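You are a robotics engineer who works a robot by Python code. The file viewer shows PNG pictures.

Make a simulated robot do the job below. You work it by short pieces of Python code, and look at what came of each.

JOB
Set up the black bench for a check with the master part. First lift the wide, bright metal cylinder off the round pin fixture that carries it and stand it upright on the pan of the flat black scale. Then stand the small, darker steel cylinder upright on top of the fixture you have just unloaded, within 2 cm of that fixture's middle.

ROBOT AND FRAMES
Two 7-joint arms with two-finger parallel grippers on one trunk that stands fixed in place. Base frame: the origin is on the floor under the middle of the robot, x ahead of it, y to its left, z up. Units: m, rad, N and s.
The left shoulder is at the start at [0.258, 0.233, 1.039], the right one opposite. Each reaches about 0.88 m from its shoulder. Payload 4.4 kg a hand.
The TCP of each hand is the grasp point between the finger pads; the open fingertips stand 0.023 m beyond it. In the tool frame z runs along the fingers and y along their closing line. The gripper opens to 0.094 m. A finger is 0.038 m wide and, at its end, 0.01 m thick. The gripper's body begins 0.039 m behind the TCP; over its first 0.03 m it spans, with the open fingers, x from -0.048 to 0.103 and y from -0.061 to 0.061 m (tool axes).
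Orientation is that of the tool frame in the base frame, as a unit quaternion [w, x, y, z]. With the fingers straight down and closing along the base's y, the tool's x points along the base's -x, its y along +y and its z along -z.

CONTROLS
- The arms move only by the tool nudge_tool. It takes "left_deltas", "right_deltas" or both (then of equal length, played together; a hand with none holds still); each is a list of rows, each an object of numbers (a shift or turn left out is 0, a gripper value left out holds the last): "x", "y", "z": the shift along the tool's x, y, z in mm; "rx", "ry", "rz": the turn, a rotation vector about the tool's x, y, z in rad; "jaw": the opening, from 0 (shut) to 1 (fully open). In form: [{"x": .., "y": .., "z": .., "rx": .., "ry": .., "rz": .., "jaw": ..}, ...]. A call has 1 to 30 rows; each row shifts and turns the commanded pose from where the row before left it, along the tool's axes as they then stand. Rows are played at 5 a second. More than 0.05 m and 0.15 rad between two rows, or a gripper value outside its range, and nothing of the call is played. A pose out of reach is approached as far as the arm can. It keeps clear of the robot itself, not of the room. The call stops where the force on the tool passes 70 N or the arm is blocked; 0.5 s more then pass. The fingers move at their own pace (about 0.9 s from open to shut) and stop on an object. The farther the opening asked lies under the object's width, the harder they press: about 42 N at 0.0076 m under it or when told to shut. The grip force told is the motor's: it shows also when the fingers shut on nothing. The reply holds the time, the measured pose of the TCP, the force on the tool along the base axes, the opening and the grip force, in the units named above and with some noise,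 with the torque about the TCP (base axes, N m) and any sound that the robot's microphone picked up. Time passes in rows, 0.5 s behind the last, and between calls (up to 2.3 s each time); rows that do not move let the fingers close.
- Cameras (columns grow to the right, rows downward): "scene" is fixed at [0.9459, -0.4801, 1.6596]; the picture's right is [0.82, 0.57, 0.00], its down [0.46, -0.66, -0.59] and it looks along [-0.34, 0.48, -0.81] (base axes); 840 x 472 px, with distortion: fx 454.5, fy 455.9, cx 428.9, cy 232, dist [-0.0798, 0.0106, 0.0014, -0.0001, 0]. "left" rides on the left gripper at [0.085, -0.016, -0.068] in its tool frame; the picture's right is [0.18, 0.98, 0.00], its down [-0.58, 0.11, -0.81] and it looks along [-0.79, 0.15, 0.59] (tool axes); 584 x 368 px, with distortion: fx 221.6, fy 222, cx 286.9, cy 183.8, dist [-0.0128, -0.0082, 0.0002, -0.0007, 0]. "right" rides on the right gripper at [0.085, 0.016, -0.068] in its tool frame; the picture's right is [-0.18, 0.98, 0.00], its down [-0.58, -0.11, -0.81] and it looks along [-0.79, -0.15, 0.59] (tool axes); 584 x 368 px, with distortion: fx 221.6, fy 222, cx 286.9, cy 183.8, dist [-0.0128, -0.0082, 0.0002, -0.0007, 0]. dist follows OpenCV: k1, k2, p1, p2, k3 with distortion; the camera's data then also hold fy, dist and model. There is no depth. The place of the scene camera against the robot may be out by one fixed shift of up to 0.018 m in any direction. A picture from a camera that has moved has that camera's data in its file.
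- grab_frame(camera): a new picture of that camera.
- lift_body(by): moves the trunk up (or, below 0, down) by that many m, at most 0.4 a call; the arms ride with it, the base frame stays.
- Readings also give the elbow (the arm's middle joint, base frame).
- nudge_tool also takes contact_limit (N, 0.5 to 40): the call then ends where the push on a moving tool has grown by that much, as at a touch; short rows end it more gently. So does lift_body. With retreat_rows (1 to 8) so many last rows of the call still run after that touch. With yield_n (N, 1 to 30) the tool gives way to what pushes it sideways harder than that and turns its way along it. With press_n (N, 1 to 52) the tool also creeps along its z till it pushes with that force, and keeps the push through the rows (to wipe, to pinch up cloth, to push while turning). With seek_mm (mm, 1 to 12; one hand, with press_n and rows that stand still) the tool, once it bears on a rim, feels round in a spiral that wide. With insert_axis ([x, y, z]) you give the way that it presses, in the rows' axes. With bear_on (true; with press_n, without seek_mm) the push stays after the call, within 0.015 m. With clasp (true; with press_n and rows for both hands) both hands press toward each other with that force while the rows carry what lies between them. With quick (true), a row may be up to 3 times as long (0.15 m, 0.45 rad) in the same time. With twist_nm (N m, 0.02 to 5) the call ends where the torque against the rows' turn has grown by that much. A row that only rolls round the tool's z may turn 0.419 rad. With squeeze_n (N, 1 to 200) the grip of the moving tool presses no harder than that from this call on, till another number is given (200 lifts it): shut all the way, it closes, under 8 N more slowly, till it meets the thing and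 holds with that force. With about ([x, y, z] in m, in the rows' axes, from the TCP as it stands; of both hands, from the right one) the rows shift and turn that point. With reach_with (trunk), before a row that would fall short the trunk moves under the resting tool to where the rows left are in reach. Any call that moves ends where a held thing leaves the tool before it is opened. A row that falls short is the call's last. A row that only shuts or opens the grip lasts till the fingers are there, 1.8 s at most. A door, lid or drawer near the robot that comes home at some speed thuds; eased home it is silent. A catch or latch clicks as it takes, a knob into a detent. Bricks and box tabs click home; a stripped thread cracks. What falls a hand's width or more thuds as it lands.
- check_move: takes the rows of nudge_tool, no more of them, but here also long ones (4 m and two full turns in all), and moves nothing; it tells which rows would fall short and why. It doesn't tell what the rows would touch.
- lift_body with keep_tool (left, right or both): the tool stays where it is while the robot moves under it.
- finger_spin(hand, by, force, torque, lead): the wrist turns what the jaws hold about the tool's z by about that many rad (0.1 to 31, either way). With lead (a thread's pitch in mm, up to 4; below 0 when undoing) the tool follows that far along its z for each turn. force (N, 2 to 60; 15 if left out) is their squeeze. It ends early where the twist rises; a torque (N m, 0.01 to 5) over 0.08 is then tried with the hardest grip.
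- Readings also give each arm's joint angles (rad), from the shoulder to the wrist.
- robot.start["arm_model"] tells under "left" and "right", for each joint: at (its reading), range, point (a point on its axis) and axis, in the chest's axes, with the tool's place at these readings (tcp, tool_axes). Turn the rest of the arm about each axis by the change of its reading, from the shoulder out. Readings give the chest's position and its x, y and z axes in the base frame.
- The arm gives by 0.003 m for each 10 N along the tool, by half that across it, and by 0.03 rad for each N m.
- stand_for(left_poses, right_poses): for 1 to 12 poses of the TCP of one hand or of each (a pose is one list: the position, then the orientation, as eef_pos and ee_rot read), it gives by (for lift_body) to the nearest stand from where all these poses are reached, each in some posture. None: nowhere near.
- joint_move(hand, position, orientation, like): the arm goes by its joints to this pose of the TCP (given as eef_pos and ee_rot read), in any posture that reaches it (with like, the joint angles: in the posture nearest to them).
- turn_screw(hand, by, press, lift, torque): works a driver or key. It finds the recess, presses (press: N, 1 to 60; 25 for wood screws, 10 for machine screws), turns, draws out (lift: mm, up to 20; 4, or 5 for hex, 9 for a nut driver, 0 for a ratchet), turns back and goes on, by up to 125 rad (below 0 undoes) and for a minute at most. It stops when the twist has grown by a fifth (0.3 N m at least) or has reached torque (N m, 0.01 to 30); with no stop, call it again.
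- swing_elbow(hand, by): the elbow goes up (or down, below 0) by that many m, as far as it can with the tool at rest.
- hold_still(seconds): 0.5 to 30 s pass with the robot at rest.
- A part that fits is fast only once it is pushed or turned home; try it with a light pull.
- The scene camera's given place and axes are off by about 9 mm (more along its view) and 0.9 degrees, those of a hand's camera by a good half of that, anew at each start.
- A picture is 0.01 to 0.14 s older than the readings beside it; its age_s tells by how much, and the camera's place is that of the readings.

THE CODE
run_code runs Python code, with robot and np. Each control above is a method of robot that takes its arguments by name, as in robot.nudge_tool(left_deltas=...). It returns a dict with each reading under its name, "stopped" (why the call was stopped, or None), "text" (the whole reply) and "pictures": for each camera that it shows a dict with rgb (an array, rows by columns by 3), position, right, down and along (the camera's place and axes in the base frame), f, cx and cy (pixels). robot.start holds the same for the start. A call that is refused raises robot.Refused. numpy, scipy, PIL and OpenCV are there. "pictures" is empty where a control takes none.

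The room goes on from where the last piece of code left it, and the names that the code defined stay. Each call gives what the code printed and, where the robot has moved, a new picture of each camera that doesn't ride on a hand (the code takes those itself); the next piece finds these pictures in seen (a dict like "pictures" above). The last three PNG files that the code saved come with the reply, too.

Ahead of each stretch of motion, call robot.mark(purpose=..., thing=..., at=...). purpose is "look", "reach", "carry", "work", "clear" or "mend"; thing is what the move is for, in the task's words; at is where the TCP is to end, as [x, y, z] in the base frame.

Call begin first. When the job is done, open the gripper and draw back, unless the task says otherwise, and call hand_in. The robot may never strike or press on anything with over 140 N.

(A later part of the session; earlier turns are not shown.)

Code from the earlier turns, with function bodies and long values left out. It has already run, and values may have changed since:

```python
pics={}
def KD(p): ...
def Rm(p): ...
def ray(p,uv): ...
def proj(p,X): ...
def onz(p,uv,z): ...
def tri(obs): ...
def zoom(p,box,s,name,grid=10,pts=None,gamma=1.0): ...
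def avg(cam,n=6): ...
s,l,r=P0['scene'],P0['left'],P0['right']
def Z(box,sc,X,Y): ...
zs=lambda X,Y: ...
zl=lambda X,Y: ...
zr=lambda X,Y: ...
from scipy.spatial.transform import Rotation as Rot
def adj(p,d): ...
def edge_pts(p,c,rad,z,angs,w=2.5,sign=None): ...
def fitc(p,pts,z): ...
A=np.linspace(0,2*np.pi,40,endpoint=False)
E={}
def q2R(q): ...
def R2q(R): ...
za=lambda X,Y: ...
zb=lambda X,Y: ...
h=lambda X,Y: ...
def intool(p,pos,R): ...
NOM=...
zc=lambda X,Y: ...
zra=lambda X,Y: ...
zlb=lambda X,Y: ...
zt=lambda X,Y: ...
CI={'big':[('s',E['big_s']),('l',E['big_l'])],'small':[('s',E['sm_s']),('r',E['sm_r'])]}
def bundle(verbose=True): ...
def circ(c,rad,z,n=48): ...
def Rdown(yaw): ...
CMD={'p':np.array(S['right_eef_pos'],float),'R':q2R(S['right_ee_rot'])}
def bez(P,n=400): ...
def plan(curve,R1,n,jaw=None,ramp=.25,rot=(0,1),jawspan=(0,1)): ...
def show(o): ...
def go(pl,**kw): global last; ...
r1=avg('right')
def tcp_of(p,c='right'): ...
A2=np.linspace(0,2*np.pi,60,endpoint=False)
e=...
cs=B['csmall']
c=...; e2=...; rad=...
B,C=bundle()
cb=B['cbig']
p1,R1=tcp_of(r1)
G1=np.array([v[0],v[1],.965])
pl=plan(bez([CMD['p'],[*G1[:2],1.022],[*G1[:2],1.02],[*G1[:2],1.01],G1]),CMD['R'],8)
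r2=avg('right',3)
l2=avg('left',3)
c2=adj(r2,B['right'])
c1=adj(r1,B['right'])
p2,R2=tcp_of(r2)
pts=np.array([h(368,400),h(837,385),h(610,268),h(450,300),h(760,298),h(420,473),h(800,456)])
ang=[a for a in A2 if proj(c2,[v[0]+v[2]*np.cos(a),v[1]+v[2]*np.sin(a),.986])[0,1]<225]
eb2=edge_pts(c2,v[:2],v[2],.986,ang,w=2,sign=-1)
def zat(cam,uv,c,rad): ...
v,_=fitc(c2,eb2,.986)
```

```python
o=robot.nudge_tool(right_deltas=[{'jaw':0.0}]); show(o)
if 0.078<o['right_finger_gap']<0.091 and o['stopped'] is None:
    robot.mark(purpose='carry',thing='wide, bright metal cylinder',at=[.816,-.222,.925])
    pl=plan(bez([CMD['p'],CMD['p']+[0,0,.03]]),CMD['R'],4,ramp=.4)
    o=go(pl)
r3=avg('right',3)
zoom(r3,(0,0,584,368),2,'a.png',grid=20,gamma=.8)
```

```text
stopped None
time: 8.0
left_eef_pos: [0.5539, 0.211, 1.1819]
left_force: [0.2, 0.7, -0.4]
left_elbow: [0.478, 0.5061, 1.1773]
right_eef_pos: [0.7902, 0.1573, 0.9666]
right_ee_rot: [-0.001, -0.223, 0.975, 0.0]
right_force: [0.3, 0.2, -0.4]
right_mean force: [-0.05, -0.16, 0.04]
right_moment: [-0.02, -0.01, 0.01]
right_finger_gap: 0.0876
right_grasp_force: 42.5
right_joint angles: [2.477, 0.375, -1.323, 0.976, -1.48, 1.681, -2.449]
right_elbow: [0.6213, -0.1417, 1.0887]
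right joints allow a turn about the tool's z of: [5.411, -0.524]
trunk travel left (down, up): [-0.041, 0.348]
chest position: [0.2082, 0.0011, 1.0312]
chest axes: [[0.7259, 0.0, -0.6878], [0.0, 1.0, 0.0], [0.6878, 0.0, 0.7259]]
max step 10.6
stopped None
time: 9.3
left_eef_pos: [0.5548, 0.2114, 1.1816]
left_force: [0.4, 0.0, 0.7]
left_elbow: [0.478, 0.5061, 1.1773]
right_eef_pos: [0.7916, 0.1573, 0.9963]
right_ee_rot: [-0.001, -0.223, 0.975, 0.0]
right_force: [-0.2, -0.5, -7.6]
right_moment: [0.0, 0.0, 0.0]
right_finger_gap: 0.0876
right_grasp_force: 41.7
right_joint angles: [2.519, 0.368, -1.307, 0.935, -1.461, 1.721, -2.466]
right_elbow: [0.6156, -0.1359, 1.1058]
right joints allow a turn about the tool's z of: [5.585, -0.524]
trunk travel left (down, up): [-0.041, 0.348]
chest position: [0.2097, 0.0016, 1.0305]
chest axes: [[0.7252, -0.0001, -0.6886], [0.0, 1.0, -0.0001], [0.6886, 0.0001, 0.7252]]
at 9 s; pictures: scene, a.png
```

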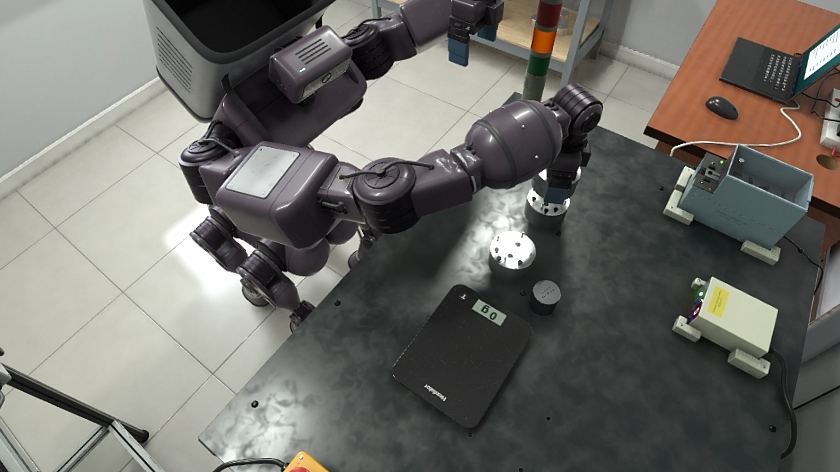

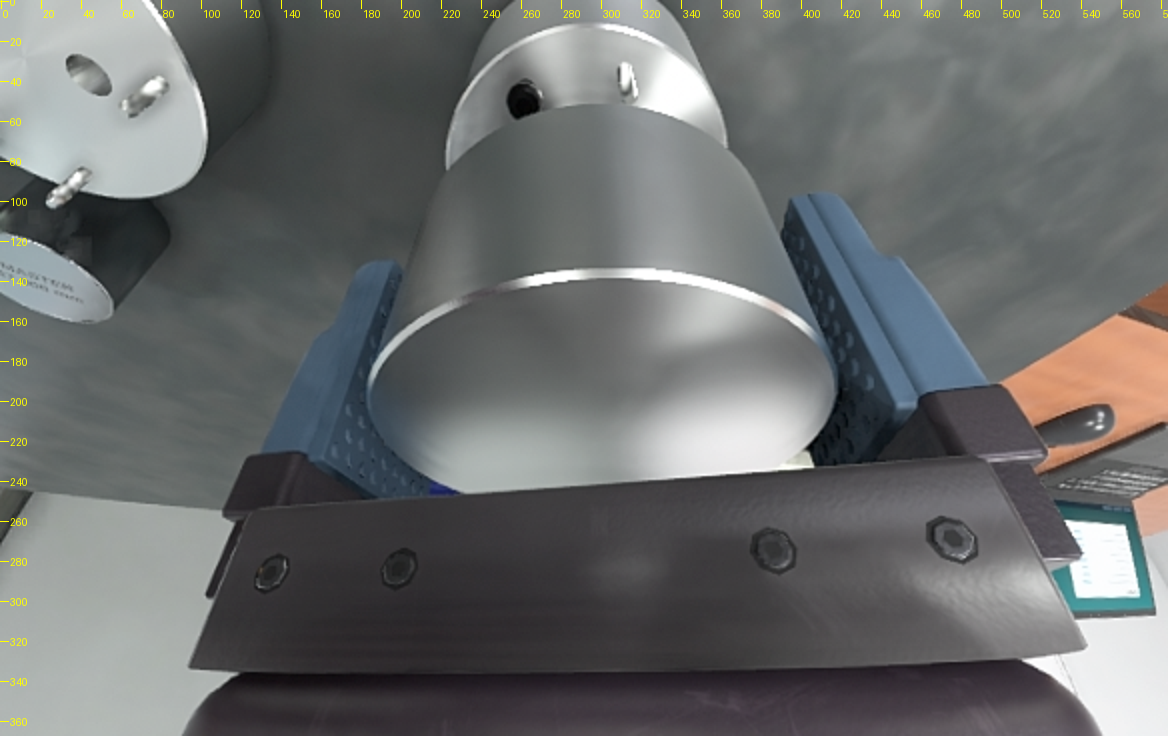

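```python
PS=np.array([.816,-.222,.937])
pl=plan(bez([CMD['p'],CMD['p']+[0,-.05,.04],[.812,-.17,1.03],[.816,-.222,1.02],PS]),Rdown(.1),16,ramp=.35,rot=(0,.85))
ck=robot.check_move(right_deltas=pl[0])['text'];print(ck)
if ck.startswith('every'):
    o=go(pl)
    if o['stopped'] is None:
        pl=plan(bez([CMD['p'],CMD['p']-[0,0,.02]]),CMD['R'],10,ramp=.01)
        o=go(pl,contact_limit=6)
r4=avg('right',3)
zoom(r4,(0,0,584,368),2,'a.png',grid=20,gamma=.8)
s4=avg('scene');l4=avg('left')
zoom(s4,(480,165,590,290),9,'b.png')
zoom(l4,(200,100,280,180),12,'c.png',gamma=.8)
```

```text
max step 37.5
every row is in reach
stopped None
time: 13.7
left_eef_pos: [0.5547, 0.2112, 1.1816]
left_force: [-0.3, 0.5, -0.4]
left_elbow: [0.4727, 0.5059, 1.1778]
right_eef_pos: [0.8125, -0.2239, 0.941]
right_ee_rot: [-0.001, -0.051, 0.999, 0.002]
right_force: [-0.4, 0.8, -8.4]
right_moment: [0.0, 0.0, 0.0]
right_finger_gap: 0.0876
right_grasp_force: 42.1
right_joint angles: [2.258, 1.239, -1.309, 1.553, -1.447, 1.632, -2.41]
right_elbow: [0.5574, -0.459, 1.0764]
right joints allow a turn about the tool's z of: [5.411, -0.524]
trunk travel left (down, up): [-0.041, 0.348]
chest position: [0.2082, -0.0006, 1.0327]
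chest axes: [[0.7268, 0.0001, -0.6868], [0.0, 1.0, 0.0001], [0.6868, -0.0001, 0.7268]]
max step 2.0
stopped stopped in row 10 (right hand): the force on the tool changed by as much as was asked; the commanded pose now lies on the row's line, as far along as the tool got
time: 16.3
left_eef_pos: [0.5546, 0.2112, 1.1814]
left_force: [-1.0, 0.3, 0.2]
left_elbow: [0.4727, 0.5059, 1.1778]
right_eef_pos: [0.8144, -0.2251, 0.9261]
right_ee_rot: [0.0, -0.052, 0.999, 0.001]
right_force: [0.1, 1.0, -3.0]
right_moment: [0.13, 0.03, -0.02]
right_finger_gap: 0.0876
right_grasp_force: 41.5
right_joint angles: [2.234, 1.234, -1.312, 1.553, -1.468, 1.609, -2.414]
right_elbow: [0.5571, -0.457, 1.0711]
right joints allow a turn about the tool's z of: [5.411, -0.524]
trunk travel left (down, up): [-0.042, 0.347]
chest position: [0.2081, -0.0006, 1.0326]
chest axes: [[0.7268, 0.0001, -0.6868], [0.0, 1.0, 0.0001], [0.6868, -0.0001, 0.7268]]
stopped in row 10 (right hand): the force on the tool changed by as much as was asked; the commanded pose now lies on the row's line, as far along as the tool got
at 16 s; pictures: scene, a.png, b.png, c.png
```

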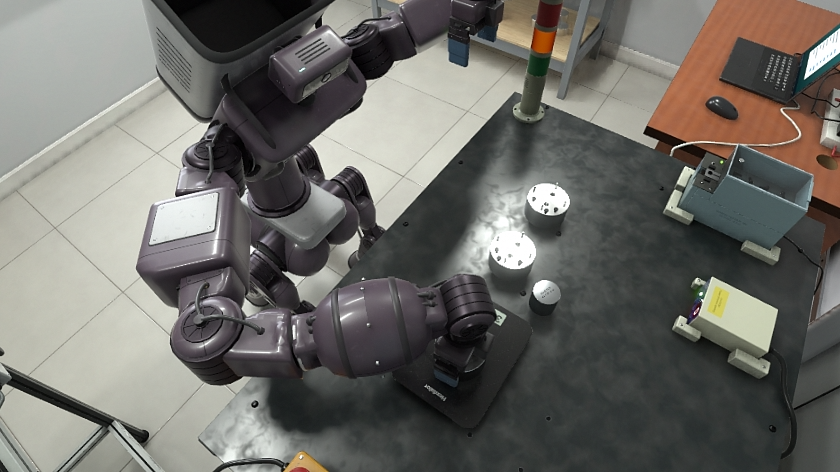

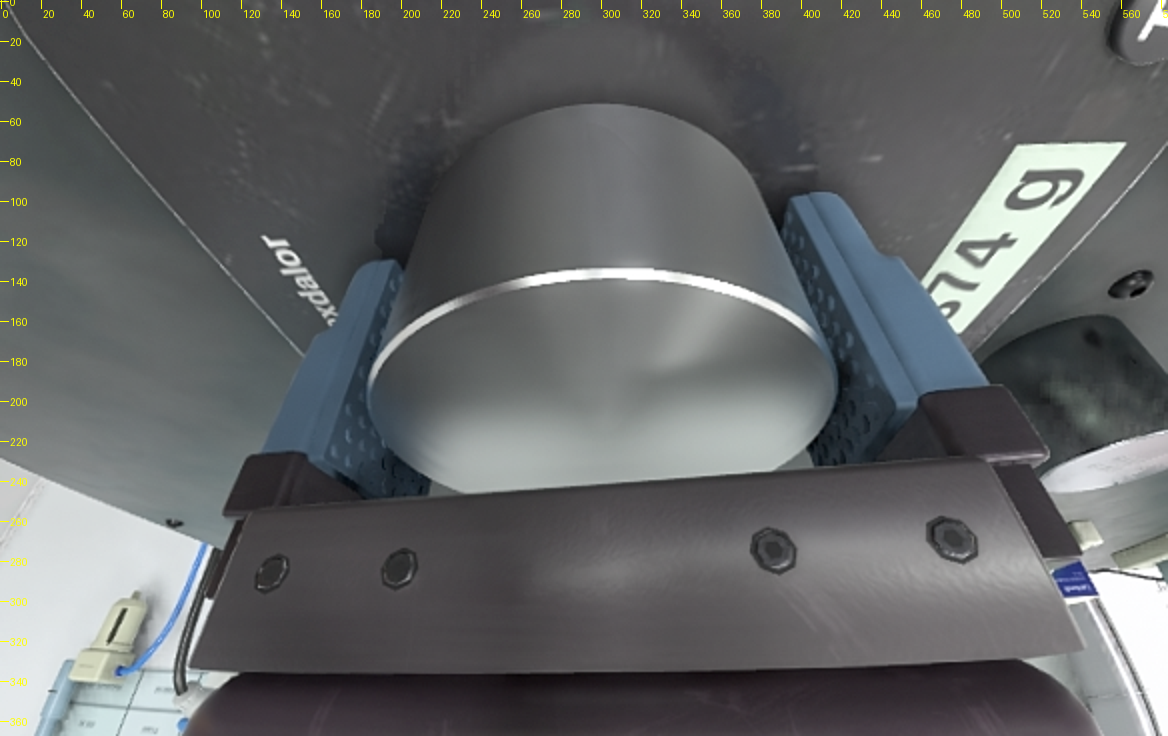

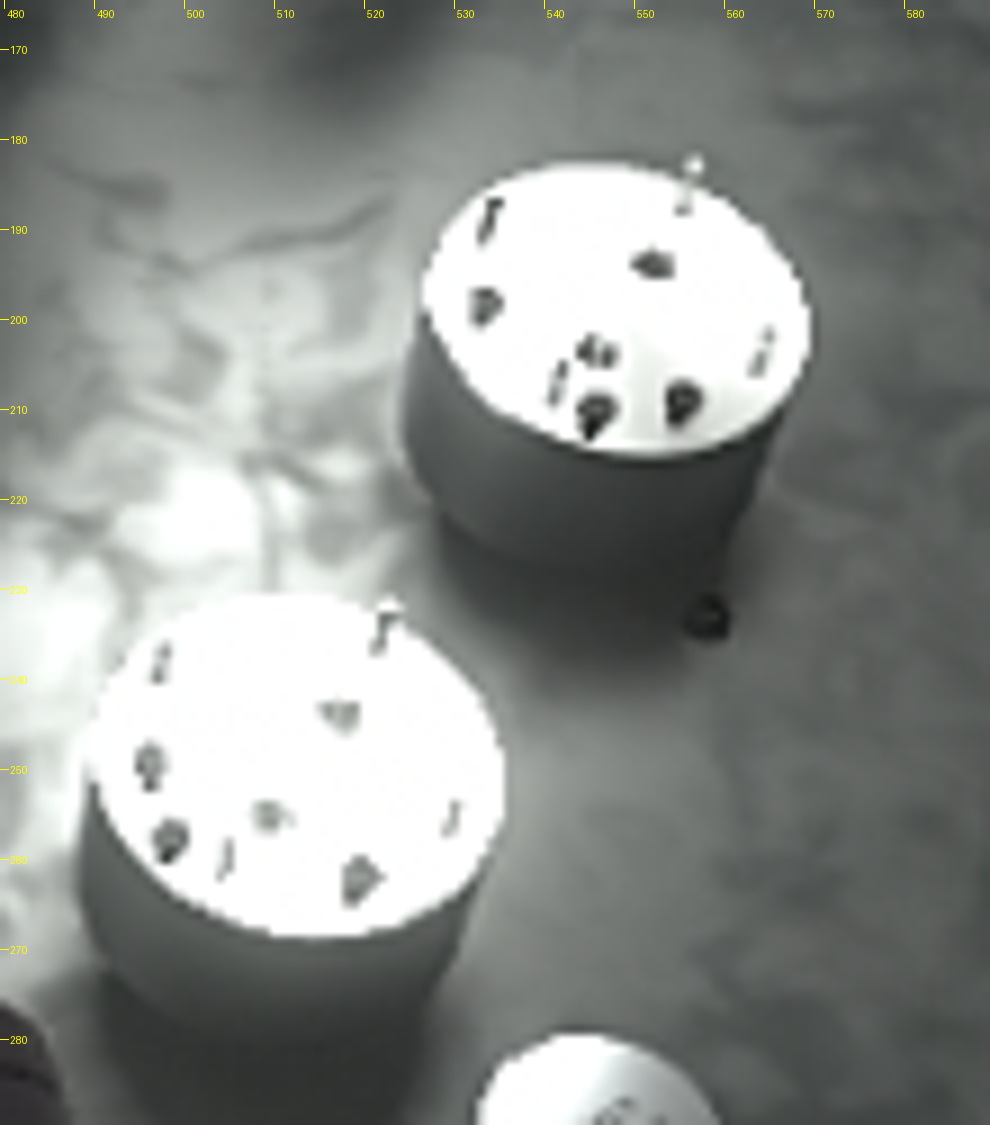

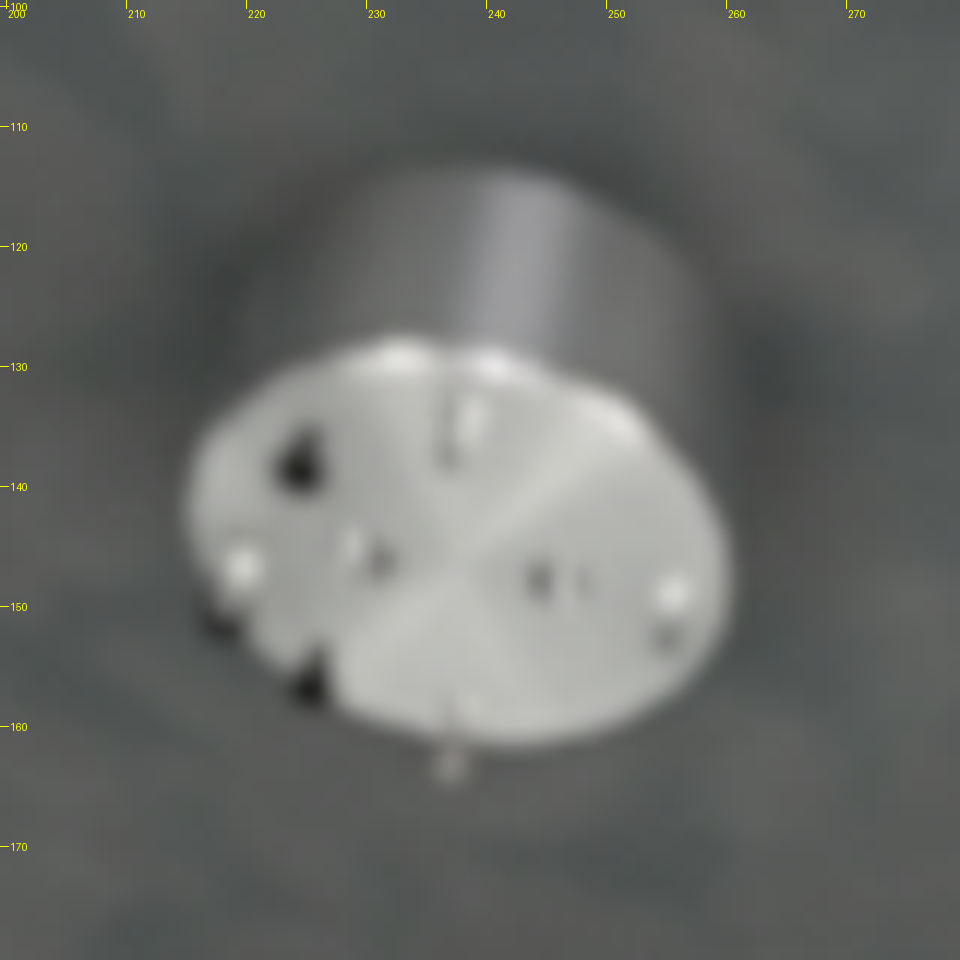

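```python
cs4=adj(s4,B['scene']); cl4=adj(l4,B['left']); c3=adj(r3,B['right']); c4=adj(r4,B['right'])
z9=lambda X,Y:Z((480,165),9,X,Y); z12=lambda X,Y:Z((200,100),12,X,Y)
ZF=.926
for nm,cam in[('s',cs4),('l',cl4)]:
    c=cb[:2];rad=.044
    for w in(2.5,1.5):
        ee=edge_pts(cam,c,rad,ZF,A,w=w,sign=-1);v,sd=fitc(cam,ee,ZF);c=v[:2];rad=v[2]
    E['f1'+nm]=ee;print(nm,v.round(4),sd)
ang=[a for a in A2 if proj(c3,[v[0]+v[2]*np.cos(a),v[1]+v[2]*np.sin(a),ZF])[0,1]<68]
c=cb[:2];rad=.044
for w in(4,2):
    ee=edge_pts(c3,c,rad,ZF,ang,w=w,sign=-1);v,sd=fitc(c3,ee,ZF);c=v[:2];rad=v[2]
E['f1r3']=ee;print('r3',v.round(4),sd)
F1=np.array([.7915,.158])
for nm,ob in {'scr1':[(cs4,z9(486,302)),(cl4,z12(299,470)),(c3,h(524,100))],'scr2':[(cs4,z9(597,409)),(cl4,z12(220,628))],'scr3':[(cs4,z9(684,398)),(cl4,z12(309,690))],
  'pinfar':[(cs4,z9(694,163)),(cl4,z12(450,768))],'pinnear':[(cs4,z9(494,196)),(cl4,z12(452,455)),(c3,h(628,95))],'pinL':[(cs4,z9(694,163)),(cl4,z12(668,640))],'pinF':[(cs4,z9(770,322)),(cl4,z12(450,768))]}.items():
    X,er=tri(ob);print(nm,X.round(4),np.round(er,4),(X[:2]-F1).round(4),np.linalg.norm(X[:2]-F1).round(4))
print(tcp_of(r4)[0], onz(c4,h(1131,284),B['zscr'][0]),B['pscrew'])
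print(onz(c4,h(1126,142),B['zdisp'][0]),B['pdispA'],onz(c4,h(1016,144),B['zdisp'][0]),B['pdispB'])
```

```text
s [0.7929 0.1566 0.0442] 0.00044361696890897327
l [0.7917 0.157  0.0446] 0.0005172918795706407
r3 [0.7928 0.1582 0.0436] 9.575354096806486e-05
scr1 [0.7689 0.1332 0.9341] [0.0002 0.0009 0.001 ] [-0.0226 -0.0248] 0.0335
scr2 [0.8047 0.118  0.9359] [0.0005 0.0005] [ 0.0132 -0.04  ] 0.0421
scr3 [0.8191 0.1323 0.9348] [0.0002 0.0002] [ 0.0276 -0.0257] 0.0377
pinfar [0.7967 0.1624 0.9702] [0.0026 0.0026] [0.0052 0.0044] 0.0068
pinnear [0.7574 0.1575 0.9401] [0.0003 0.0013 0.0012] [-0.0341 -0.0005] 0.0341
pinL [0.791  0.1929 0.9401] [0.0011 0.0011] [-0.0005  0.0349] 0.0349
pinF [0.8269 0.1574 0.942 ] [0.0005 0.0005] [ 0.0354 -0.0006] 0.0354
[ 0.81394197 -0.22378072  0.92603387] [ 0.84852991 -0.04033004  0.87781533] [ 0.8467803 -0.044082 ]
[ 0.78667351 -0.10966766  0.89604058] [ 0.78567469 -0.1113131 ] [ 0.78659298 -0.13434184  0.89604058] [ 0.78557915 -0.13637608]
at 16 s; pictures: none, as the robot has not moved
```

```python
F1=np.array([.7922,.1577])
CMD['p']=(tcp_of(r4)[0]+CMD['p'])/2
up=CMD['p']+[0,0,.052]
robot.mark(purpose='clear',thing='wide, bright metal cylinder',at=up.tolist())
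o=robot.nudge_tool(right_deltas=[{'jaw':1.0}]); print(o['stopped'],o['right_finger_gap'],o['right_force'],o['right_eef_pos'])
if o['right_finger_gap']>.093 and np.linalg.norm(o['right_force'])<2.5:
    o=go(plan(bez([CMD['p'],up]),CMD['R'],4,ramp=.4))
r5=avg('right',3); c5=adj(r5,B['right']); cs=B['csmall']
zoom(r5,(0,0,584,368),2,'a.png',grid=20,gamma=.8,pts=proj(c5,circ(cs,cs[3],cs[2])))
print(tcp_of(r5)[0],CMD['p'])
```

```text
None 0.0944 [0.1, -0.2, -0.5] [0.8134, -0.2234, 0.9243]
max step 18.4
stopped None
time: 18.9
left_eef_pos: [0.5543, 0.2112, 1.1815]
left_force: [-0.7, -0.9, 0.9]
left_elbow: [0.4727, 0.5059, 1.1778]
right_eef_pos: [0.8137, -0.224, 0.9766]
right_ee_rot: [0.0, -0.051, 0.999, 0.001]
right_force: [0.5, -0.3, 0.0]
right_moment: [0.0, -0.01, -0.03]
right_finger_gap: 0.0944
right_grasp_force: 0.0
right_joint angles: [2.3, 1.232, -1.274, 1.518, -1.433, 1.703, -2.424]
right_elbow: [0.5591, -0.4532, 1.0912]
right joints allow a turn about the tool's z of: [5.411, -0.524]
trunk travel left (down, up): [-0.042, 0.347]
chest position: [0.2078, -0.0006, 1.0327]
chest axes: [[0.7271, 0.0, -0.6865], [0.0, 1.0, 0.0001], [0.6865, 0.0, 0.7271]]
[ 0.81374544 -0.223647    0.97764528] [ 0.81417098 -0.22444036  0.97806693]
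at 19 s; pictures: scene, a.png
```

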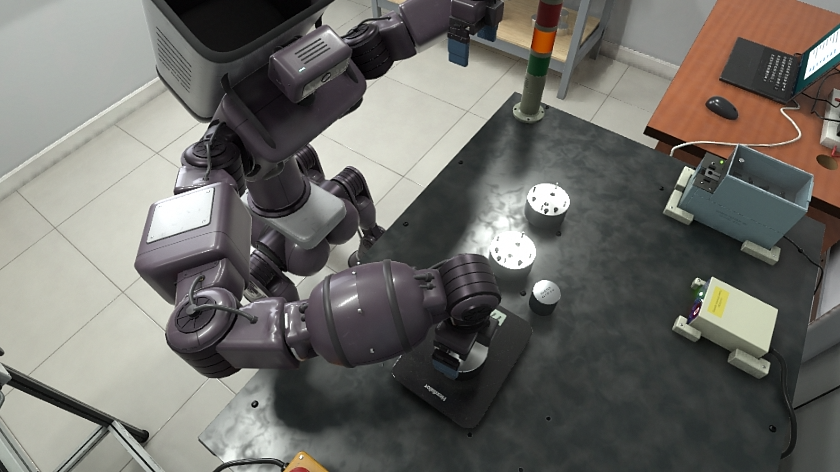

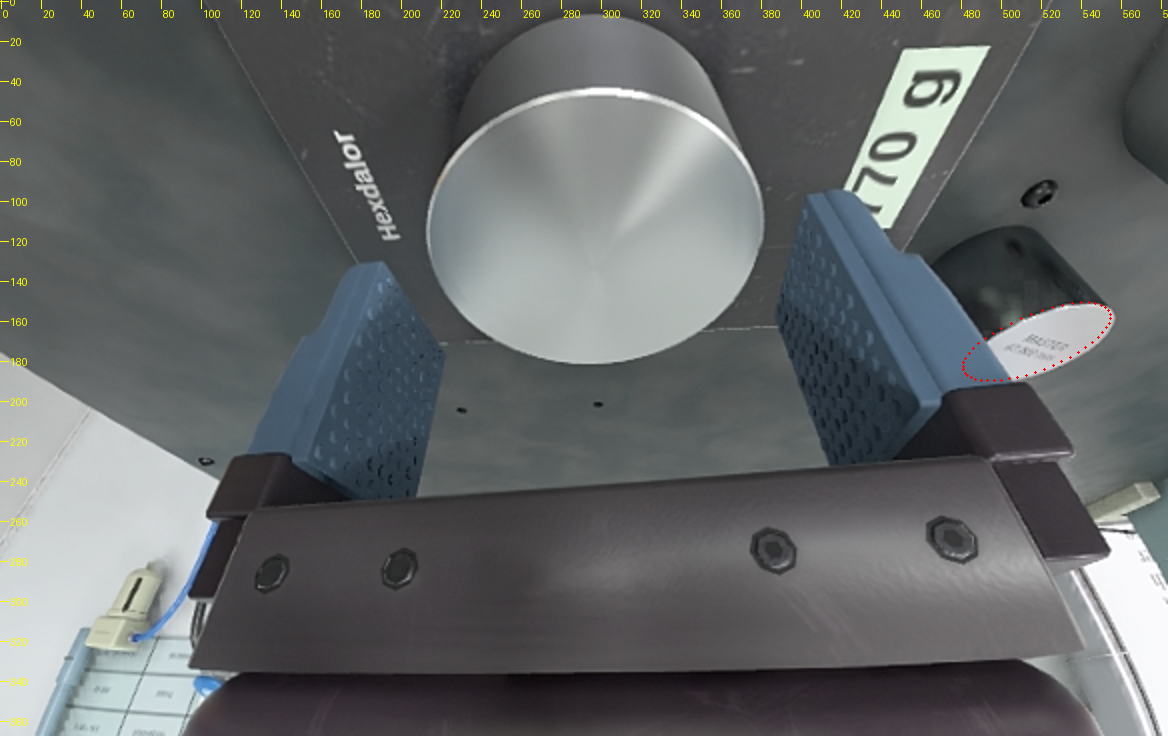

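```python
G2=np.array([.887,-.0438,.921])
hv=np.r_[G2[:2],.965]
curve=np.vstack([bez([CMD['p'],CMD['p']+[.008,.02,.03],np.r_[G2[:2],1.02]-[.01,.025,0],np.r_[G2[:2],1.0],hv]),bez([hv,G2],50)[1:]])
pl=plan(curve,Rdown(.15),13,jaw=(1,.8),jawspan=(.15,.6),ramp=.4,rot=(0,.7))
ck=robot.check_move(right_deltas=pl[0])['text'];print(ck)
if ck.startswith('every'):
    robot.mark(purpose='reach',thing='small, darker steel cylinder',at=G2.tolist())
    o=go(pl)
r6=avg('right',4); c6=adj(r6,B['right'])
zoom(r6,(0,0,584,368),2,'a.png',grid=20,gamma=.8,pts=proj(c6,np.vstack([circ(cs,cs[3],cs[2]),circ(cs,cs[3],cs[2]-.047)])))
print(tcp_of(r6)[0],CMD['p'])
```

```text
max step 30.1
every row is in reach
stopped None
time: 21.9
left_eef_pos: [0.5541, 0.2116, 1.1818]
left_force: [0.6, 0.3, 0.0]
left_elbow: [0.4753, 0.5033, 1.178]
right_eef_pos: [0.8891, -0.0435, 0.9174]
right_ee_rot: [0.001, -0.072, 0.997, 0.001]
right_force: [0.2, -0.7, -0.1]
right_moment: [-0.02, 0.01, -0.02]
right_finger_gap: 0.0744
right_grasp_force: 0.0
right_joint angles: [2.334, 0.712, -1.339, 1.023, -1.525, 1.627, -2.459]
right_elbow: [0.6302, -0.2748, 1.0576]
right joints allow a turn about the tool's z of: [5.411, -0.524]
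trunk travel left (down, up): [-0.042, 0.347]
chest position: [0.2089, 0.0006, 1.0308]
chest axes: [[0.7256, 0.0, -0.6881], [0.0, 1.0, 0.0], [0.6881, 0.0, 0.7256]]
[ 0.88831882 -0.04359013  0.91569555] [ 0.887  -0.0438  0.921 ]
at 22 s; pictures: scene, a.png
```

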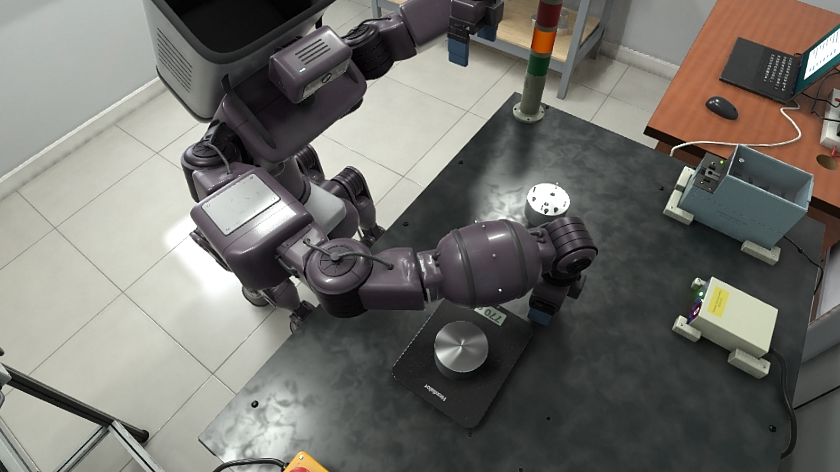

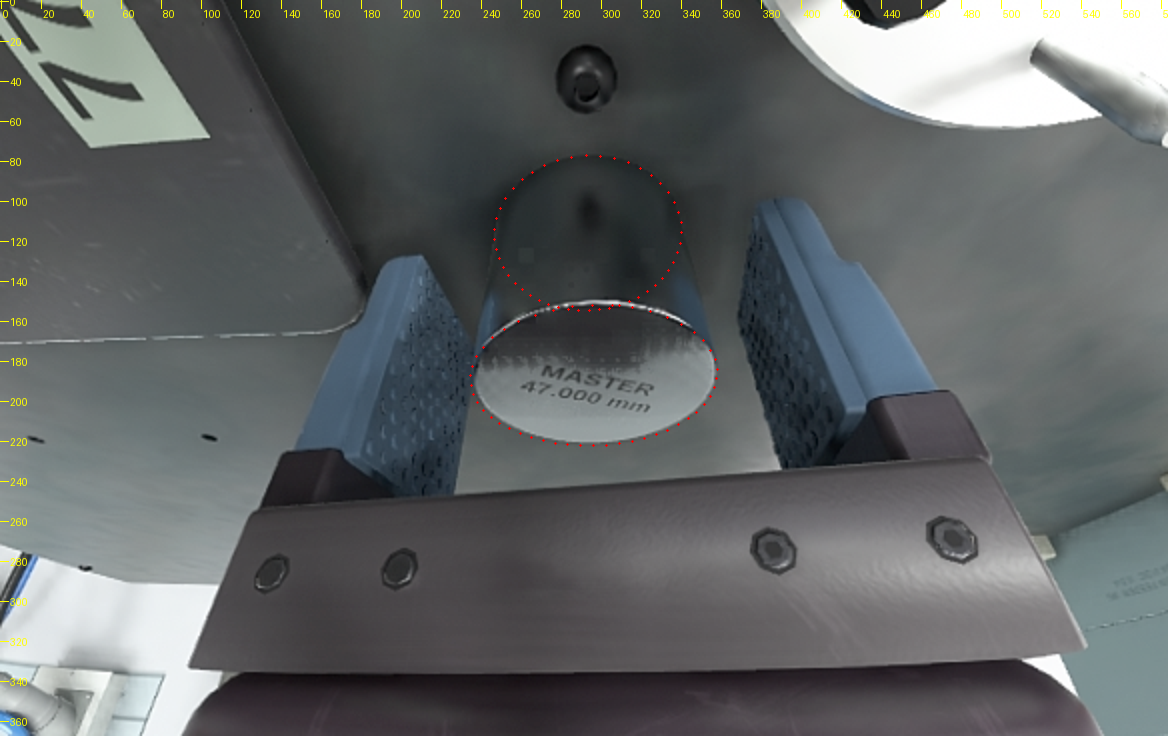

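```python
p6,R6=tcp_of(r6); CMD['p']=p6.copy()
c=cs[:2];rad=.025
pts=np.array([h(474,380),h(717,370),h(596,300),h(594,442),h(520,317),h(670,313),h(520,427),h(680,421)])
for z in(.9237,.9247,.9257): print(z,fitc(c6,pts,z))
G2=np.array([.8868,-.0439,.9215])
pl=plan(bez([CMD['p'],G2]),CMD['R'],2,jaw=(.75,.62))
rows=pl[0]+[{'jaw':0.0}]
robot.mark(purpose='reach',thing='small, darker steel cylinder',at=G2.tolist())
o=go((rows,pl[1],pl[2]))
r7=avg('right',4); c7=adj(r7,B['right'])
zoom(r7,(190,50,410,250),5,'a.png',grid=20,gamma=.6,pts=proj(c7,np.vstack([circ(cs,cs[3],cs[2]),circ(cs,cs[3],cs[2]-.047)])))
print(tcp_of(r7)[0],CMD['p'])
```

```text
0.9237 (array([ 0.88673175, -0.04383791,  0.02485849]), np.float64(0.0002383824875863877))
0.9247 (array([ 0.88526109, -0.04387081,  0.02437943]), np.float64(0.00023374790479474387))
0.9257 (array([ 0.88379045, -0.04390375,  0.0239004 ]), np.float64(0.00022911661471016186))
max step 3.0
stopped None
time: 23.6
left_eef_pos: [0.5541, 0.2117, 1.1818]
left_force: [0.6, -0.7, -0.1]
left_elbow: [0.4753, 0.5033, 1.178]
right_eef_pos: [0.8886, -0.0437, 0.9243]
right_ee_rot: [0.001, -0.072, 0.997, 0.0]
right_force: [0.2, -0.4, -0.8]
right_moment: [0.04, 0.04, 0.02]
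right_finger_gap: 0.0495
right_grasp_force: 42.5
right_joint angles: [2.34, 0.716, -1.335, 1.026, -1.522, 1.637, -2.457]
right_elbow: [0.6306, -0.2784, 1.062]
right joints allow a turn about the tool's z of: [5.411, -0.524]
trunk travel left (down, up): [-0.042, 0.347]
chest position: [0.2089, 0.0006, 1.0308]
chest axes: [[0.7256, 0.0, -0.6881], [0.0, 1.0, 0.0], [0.6881, 0.0, 0.7256]]
[ 0.88694863 -0.04415393  0.92482047] [ 0.8868 -0.0439  0.9215]
at 24 s; pictures: scene, a.png
```

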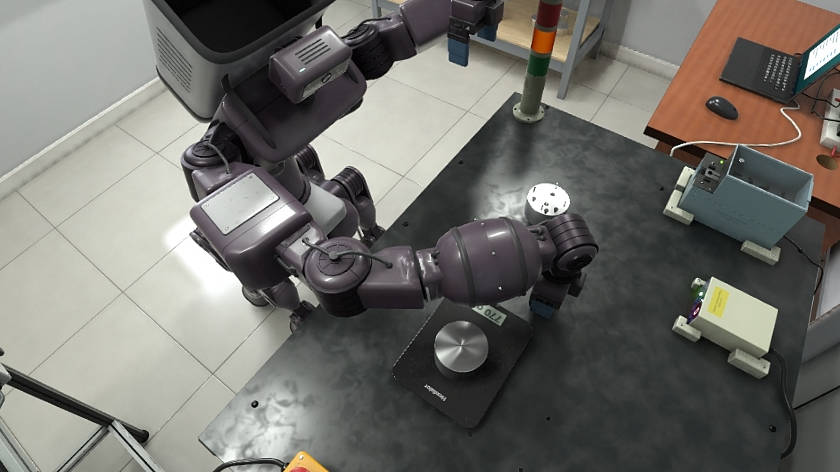

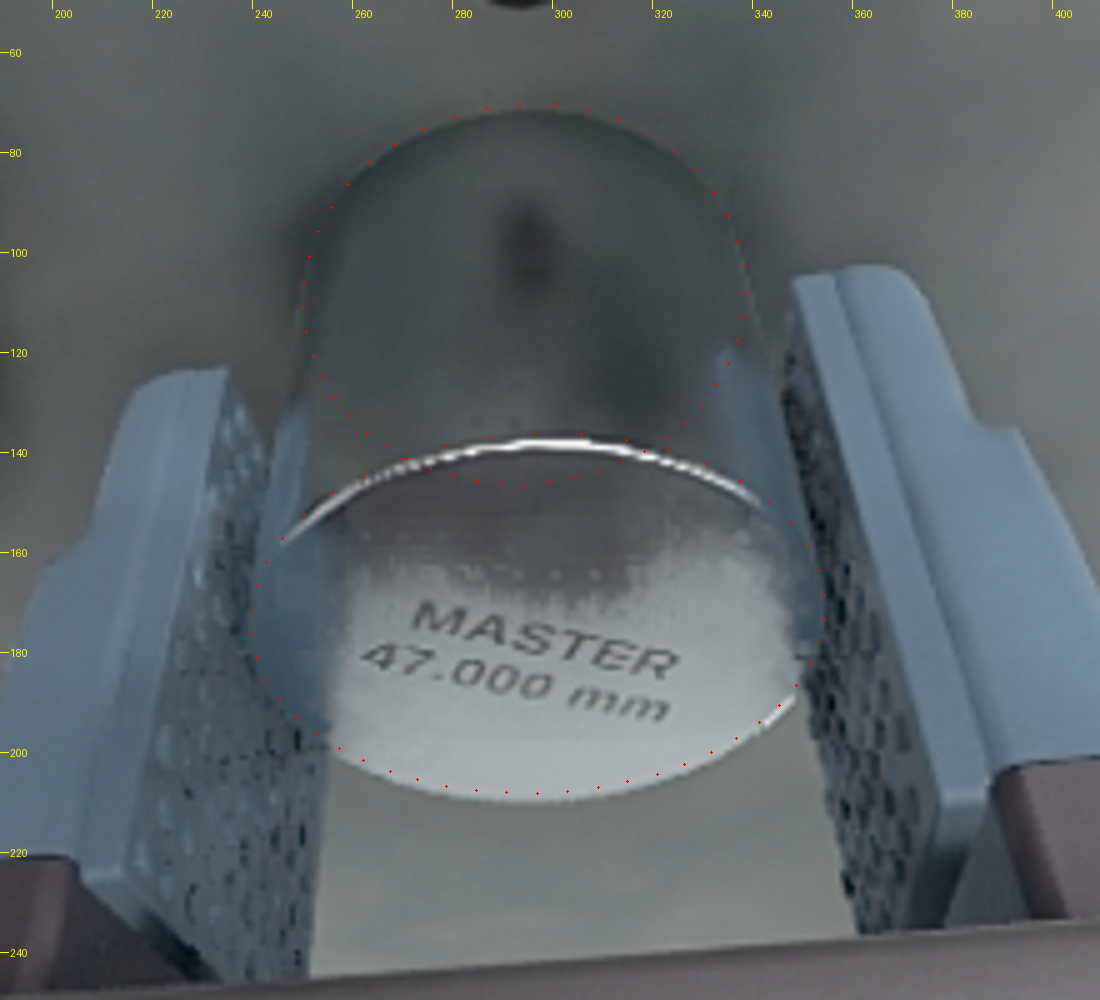

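```python
CMD['p']=np.array([.8875,-.044,.9245])
H=np.array([F1[0]+.0005,F1[1]+.001,1.002])
p=CMD['p']
pl=plan(bez([p,p+[0,0,.09],p+[0,.03,.12],H+[.01,-.03,.04],H+[0,0,.025],H]),Rdown(.35),15,ramp=.4,rot=(.15,.9))
ck=robot.check_move(right_deltas=pl[0])['text'];print(ck)
if ck.startswith('every'):
    robot.mark(purpose='carry',thing='small, darker steel cylinder',at=[float(H[0]),float(H[1]),.9725])
    o=go(pl)
r8=avg('right',4); c8=adj(r8,B['right']); l8=avg('left',4); s8=avg('scene',4)
zoom(r8,(190,0,410,230),5,'a.png',grid=20,gamma=.7,pts=proj(c8,circ(F1,.044,ZF)))
zoom(l8,(180,95,290,215),8,'b.png',gamma=.7)
print(tcp_of(r8)[0],CMD['p'])
```

```text
max step 29.6
every row is in reach
stopped stopped in row 7 (right hand): the held thing left the tool; the commanded pose is now the measured one
time: 25.4
left_eef_pos: [0.5539, 0.2118, 1.1818]
left_force: [-0.2, 0.4, -0.3]
left_elbow: [0.4731, 0.5059, 1.1803]
right_eef_pos: [0.8619, 0.0188, 1.0207]
right_ee_rot: [-0.001, -0.112, 0.994, -0.001]
right_force: [-0.5, -0.1, 1.1]
right_moment: [-0.01, -0.02, 0.0]
right_finger_gap: 0.0
right_grasp_force: 32.8
right_joint angles: [2.491, 0.609, -1.293, 0.946, -1.473, 1.773, -2.466]
right_elbow: [0.6291, -0.2274, 1.1119]
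right joints allow a turn about the tool's z of: [5.411, -0.524]
trunk travel left (down, up): [-0.041, 0.348]
chest position: [0.2086, 0.0008, 1.0309]
chest axes: [[0.7259, -0.0003, -0.6878], [0.0002, 1.0, -0.0003], [0.6878, 0.0001, 0.7259]]
stopped in row 7 (right hand): the held thing left the tool; the commanded pose is now the measured one
[0.85987978 0.01785165 1.02072944] [0.8619 0.0188 1.0207]
at 25 s; pictures: scene, a.png, b.png
```

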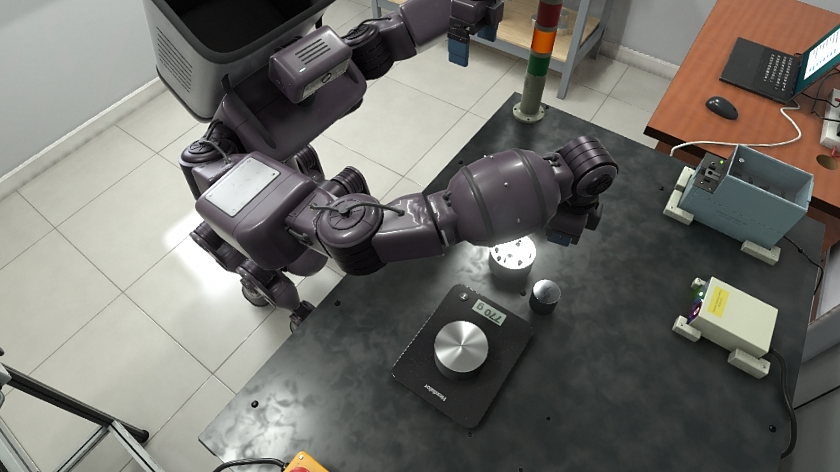

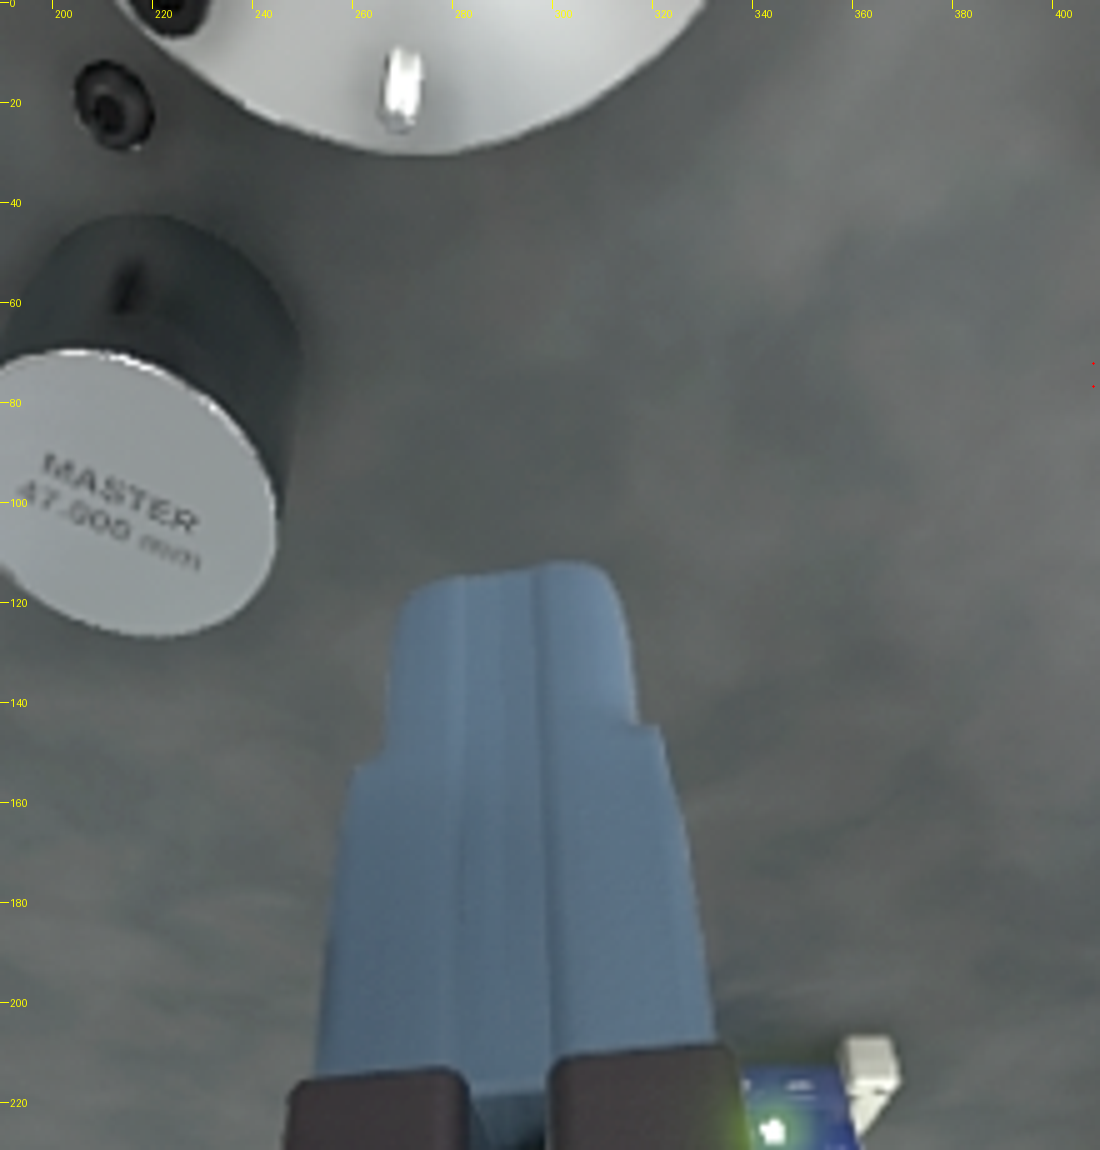

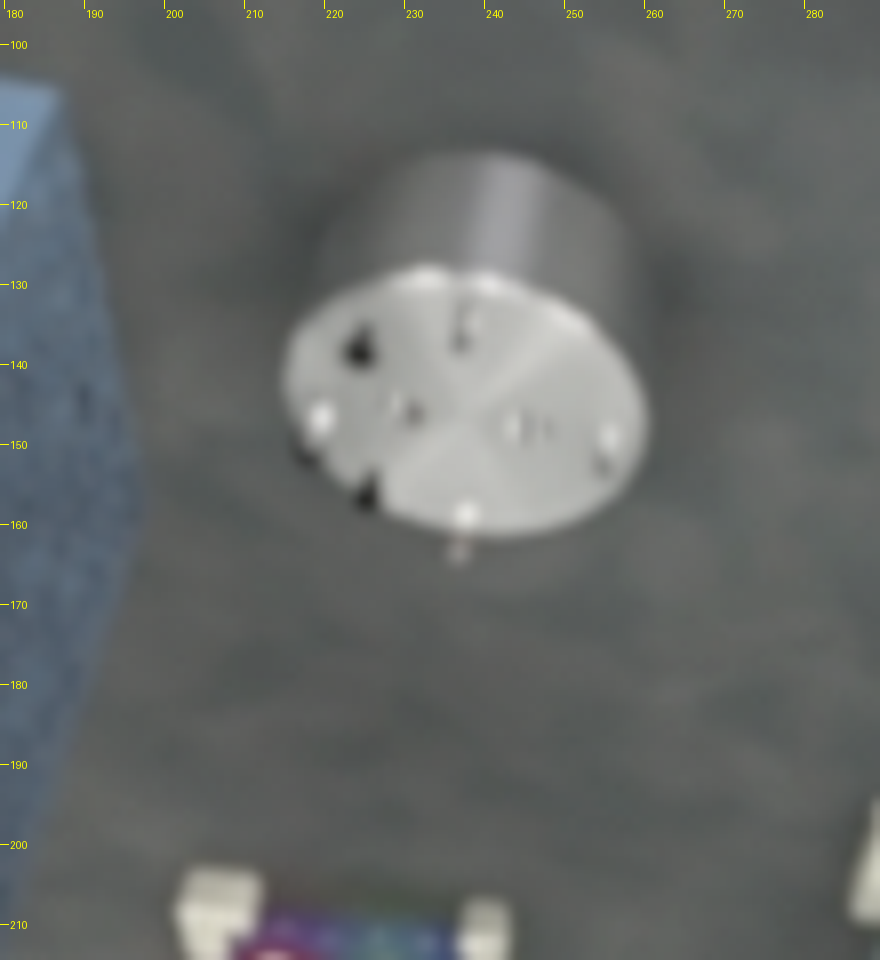

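```python
c=cs[:2];rad=.025
for w in(5,2):
    e8=edge_pts(c8,c,rad,.9242,A,w=w,sign=-1);v8,sd=fitc(c8,e8,.9242);c=v8[:2];rad=v8[2]
print(v8,sd,cs)
print('screw',onz(c8,Z((190,0),5,112,108),B['zscr'][0]),onz(c6,h(587,81),B['zscr'][0]))
# lettering direction before / after
for cam,a,b in[(c7,Z((190,50),5,372,658),Z((190,50),5,662,712)),(c8,Z((190,0),5,22,493),Z((190,0),5,198,565))]:
    d=onz(cam,b,.9242)-onz(cam,a,.9242);print(onz(cam,a,.9242),np.degrees(np.arctan2(d[1],d[0])))
print('pin tip f2',tri([(c8,Z((190,0),5,398,120)),(c1,Z((0,0),7,376,489)),(c3,h(52,203))]))
print('pin foot f2',tri([(c8,Z((190,0),5,405,60)),(c1,Z((0,0),7,474,408)),(c3,h(85,175))]))
zoom(r8,(0,0,584,368),2,'a.png',grid=20,gamma=.7,pts=proj(c8,circ(cs,cs[3],cs[2])))
zoom(s8,(480,230,590,330),9,'b.png',gamma=.7,pts=proj(adj(s8,B['scene']),circ(cs,cs[3],cs[2])))
print({k:v for k,v in last.items() if k not in('text','pictures')})
```

```text
[ 0.88597807 -0.04373331  0.02502133] 0.00017463470701232922 [ 0.88703827 -0.04432915  0.92465695  0.02498718]
screw [ 0.84605381 -0.04522114  0.87781533] [ 0.84667129 -0.04390911  0.87781533]
[ 0.88814506 -0.05915857  0.9242    ] 70.05380228775046
[ 0.88377097 -0.05815763  0.9242    ] 64.09998128903358
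pin tip f2 (array([0.82704764, 0.00299983, 0.94141163]), [np.float64(0.001017728384195743), np.float64(0.00015490717549350257), np.float64(0.0010506122261469538)])
pin foot f2 (array([0.8262955 , 0.00350284, 0.9263818 ]), [np.float64(0.0016690694694993947), np.float64(0.0001963794771970559), np.float64(0.0015697991438372865)])
{'stopped': 'stopped in row 7 (right hand): the held thing left the tool; the commanded pose is now the measured one', 'time': 25.4, 'left_eef_pos': [0.5539, 0.2118, 1.1818], 'left_ee_rot': [0.0, 0.0, 1.0, 0.0], 'left_force': [-0.2, 0.4, -0.3], 'left_moment': [-0.02, -0.03, -0.03], 'left_finger_gap': 0.0939, 'left_grasp_force': 0.0, 'left_joint angles': [2.674, 1.475, -1.028, 2.061, 2.274, -2.011, 1.389], 'left_elbow': [0.4731, 0.5059, 1.1803], 'right_eef_pos': [0.8619, 0.0188, 1.0207], 'right_ee_rot': [-0.001, -0.112, 0.994, -0.001], 'right_force': [-0.5, -0.1, 1.1], 'right_moment': [-0.01, -0.02, 0.0], 'right_finger_gap': 0.0, 'right_grasp_force': 32.8, 'right_joint angles': [2.491, 0.609, -1.293, 0.946, -1.473, 1.773, -2.466], 'right_elbow': [0.6291, -0.2274, 1.1119], "right joints allow a turn about the tool's z of": [5.411, -0.524], 'trunk travel left (down, up)': [-0.041, 0.348], 'chest position': [0.2086, 0.0008, 1.0309], 'chest axes': [[0.7259, -0.0003, -0.6878], [0.0002, 1.0, -0.0003], [0.6878, 0.0001, 0.7259]], 'stopped in row 7 (right hand)': 'the held thing left the tool; the commanded pose is now the measured one'}
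at 25 s; pictures: a.png, b.png
```

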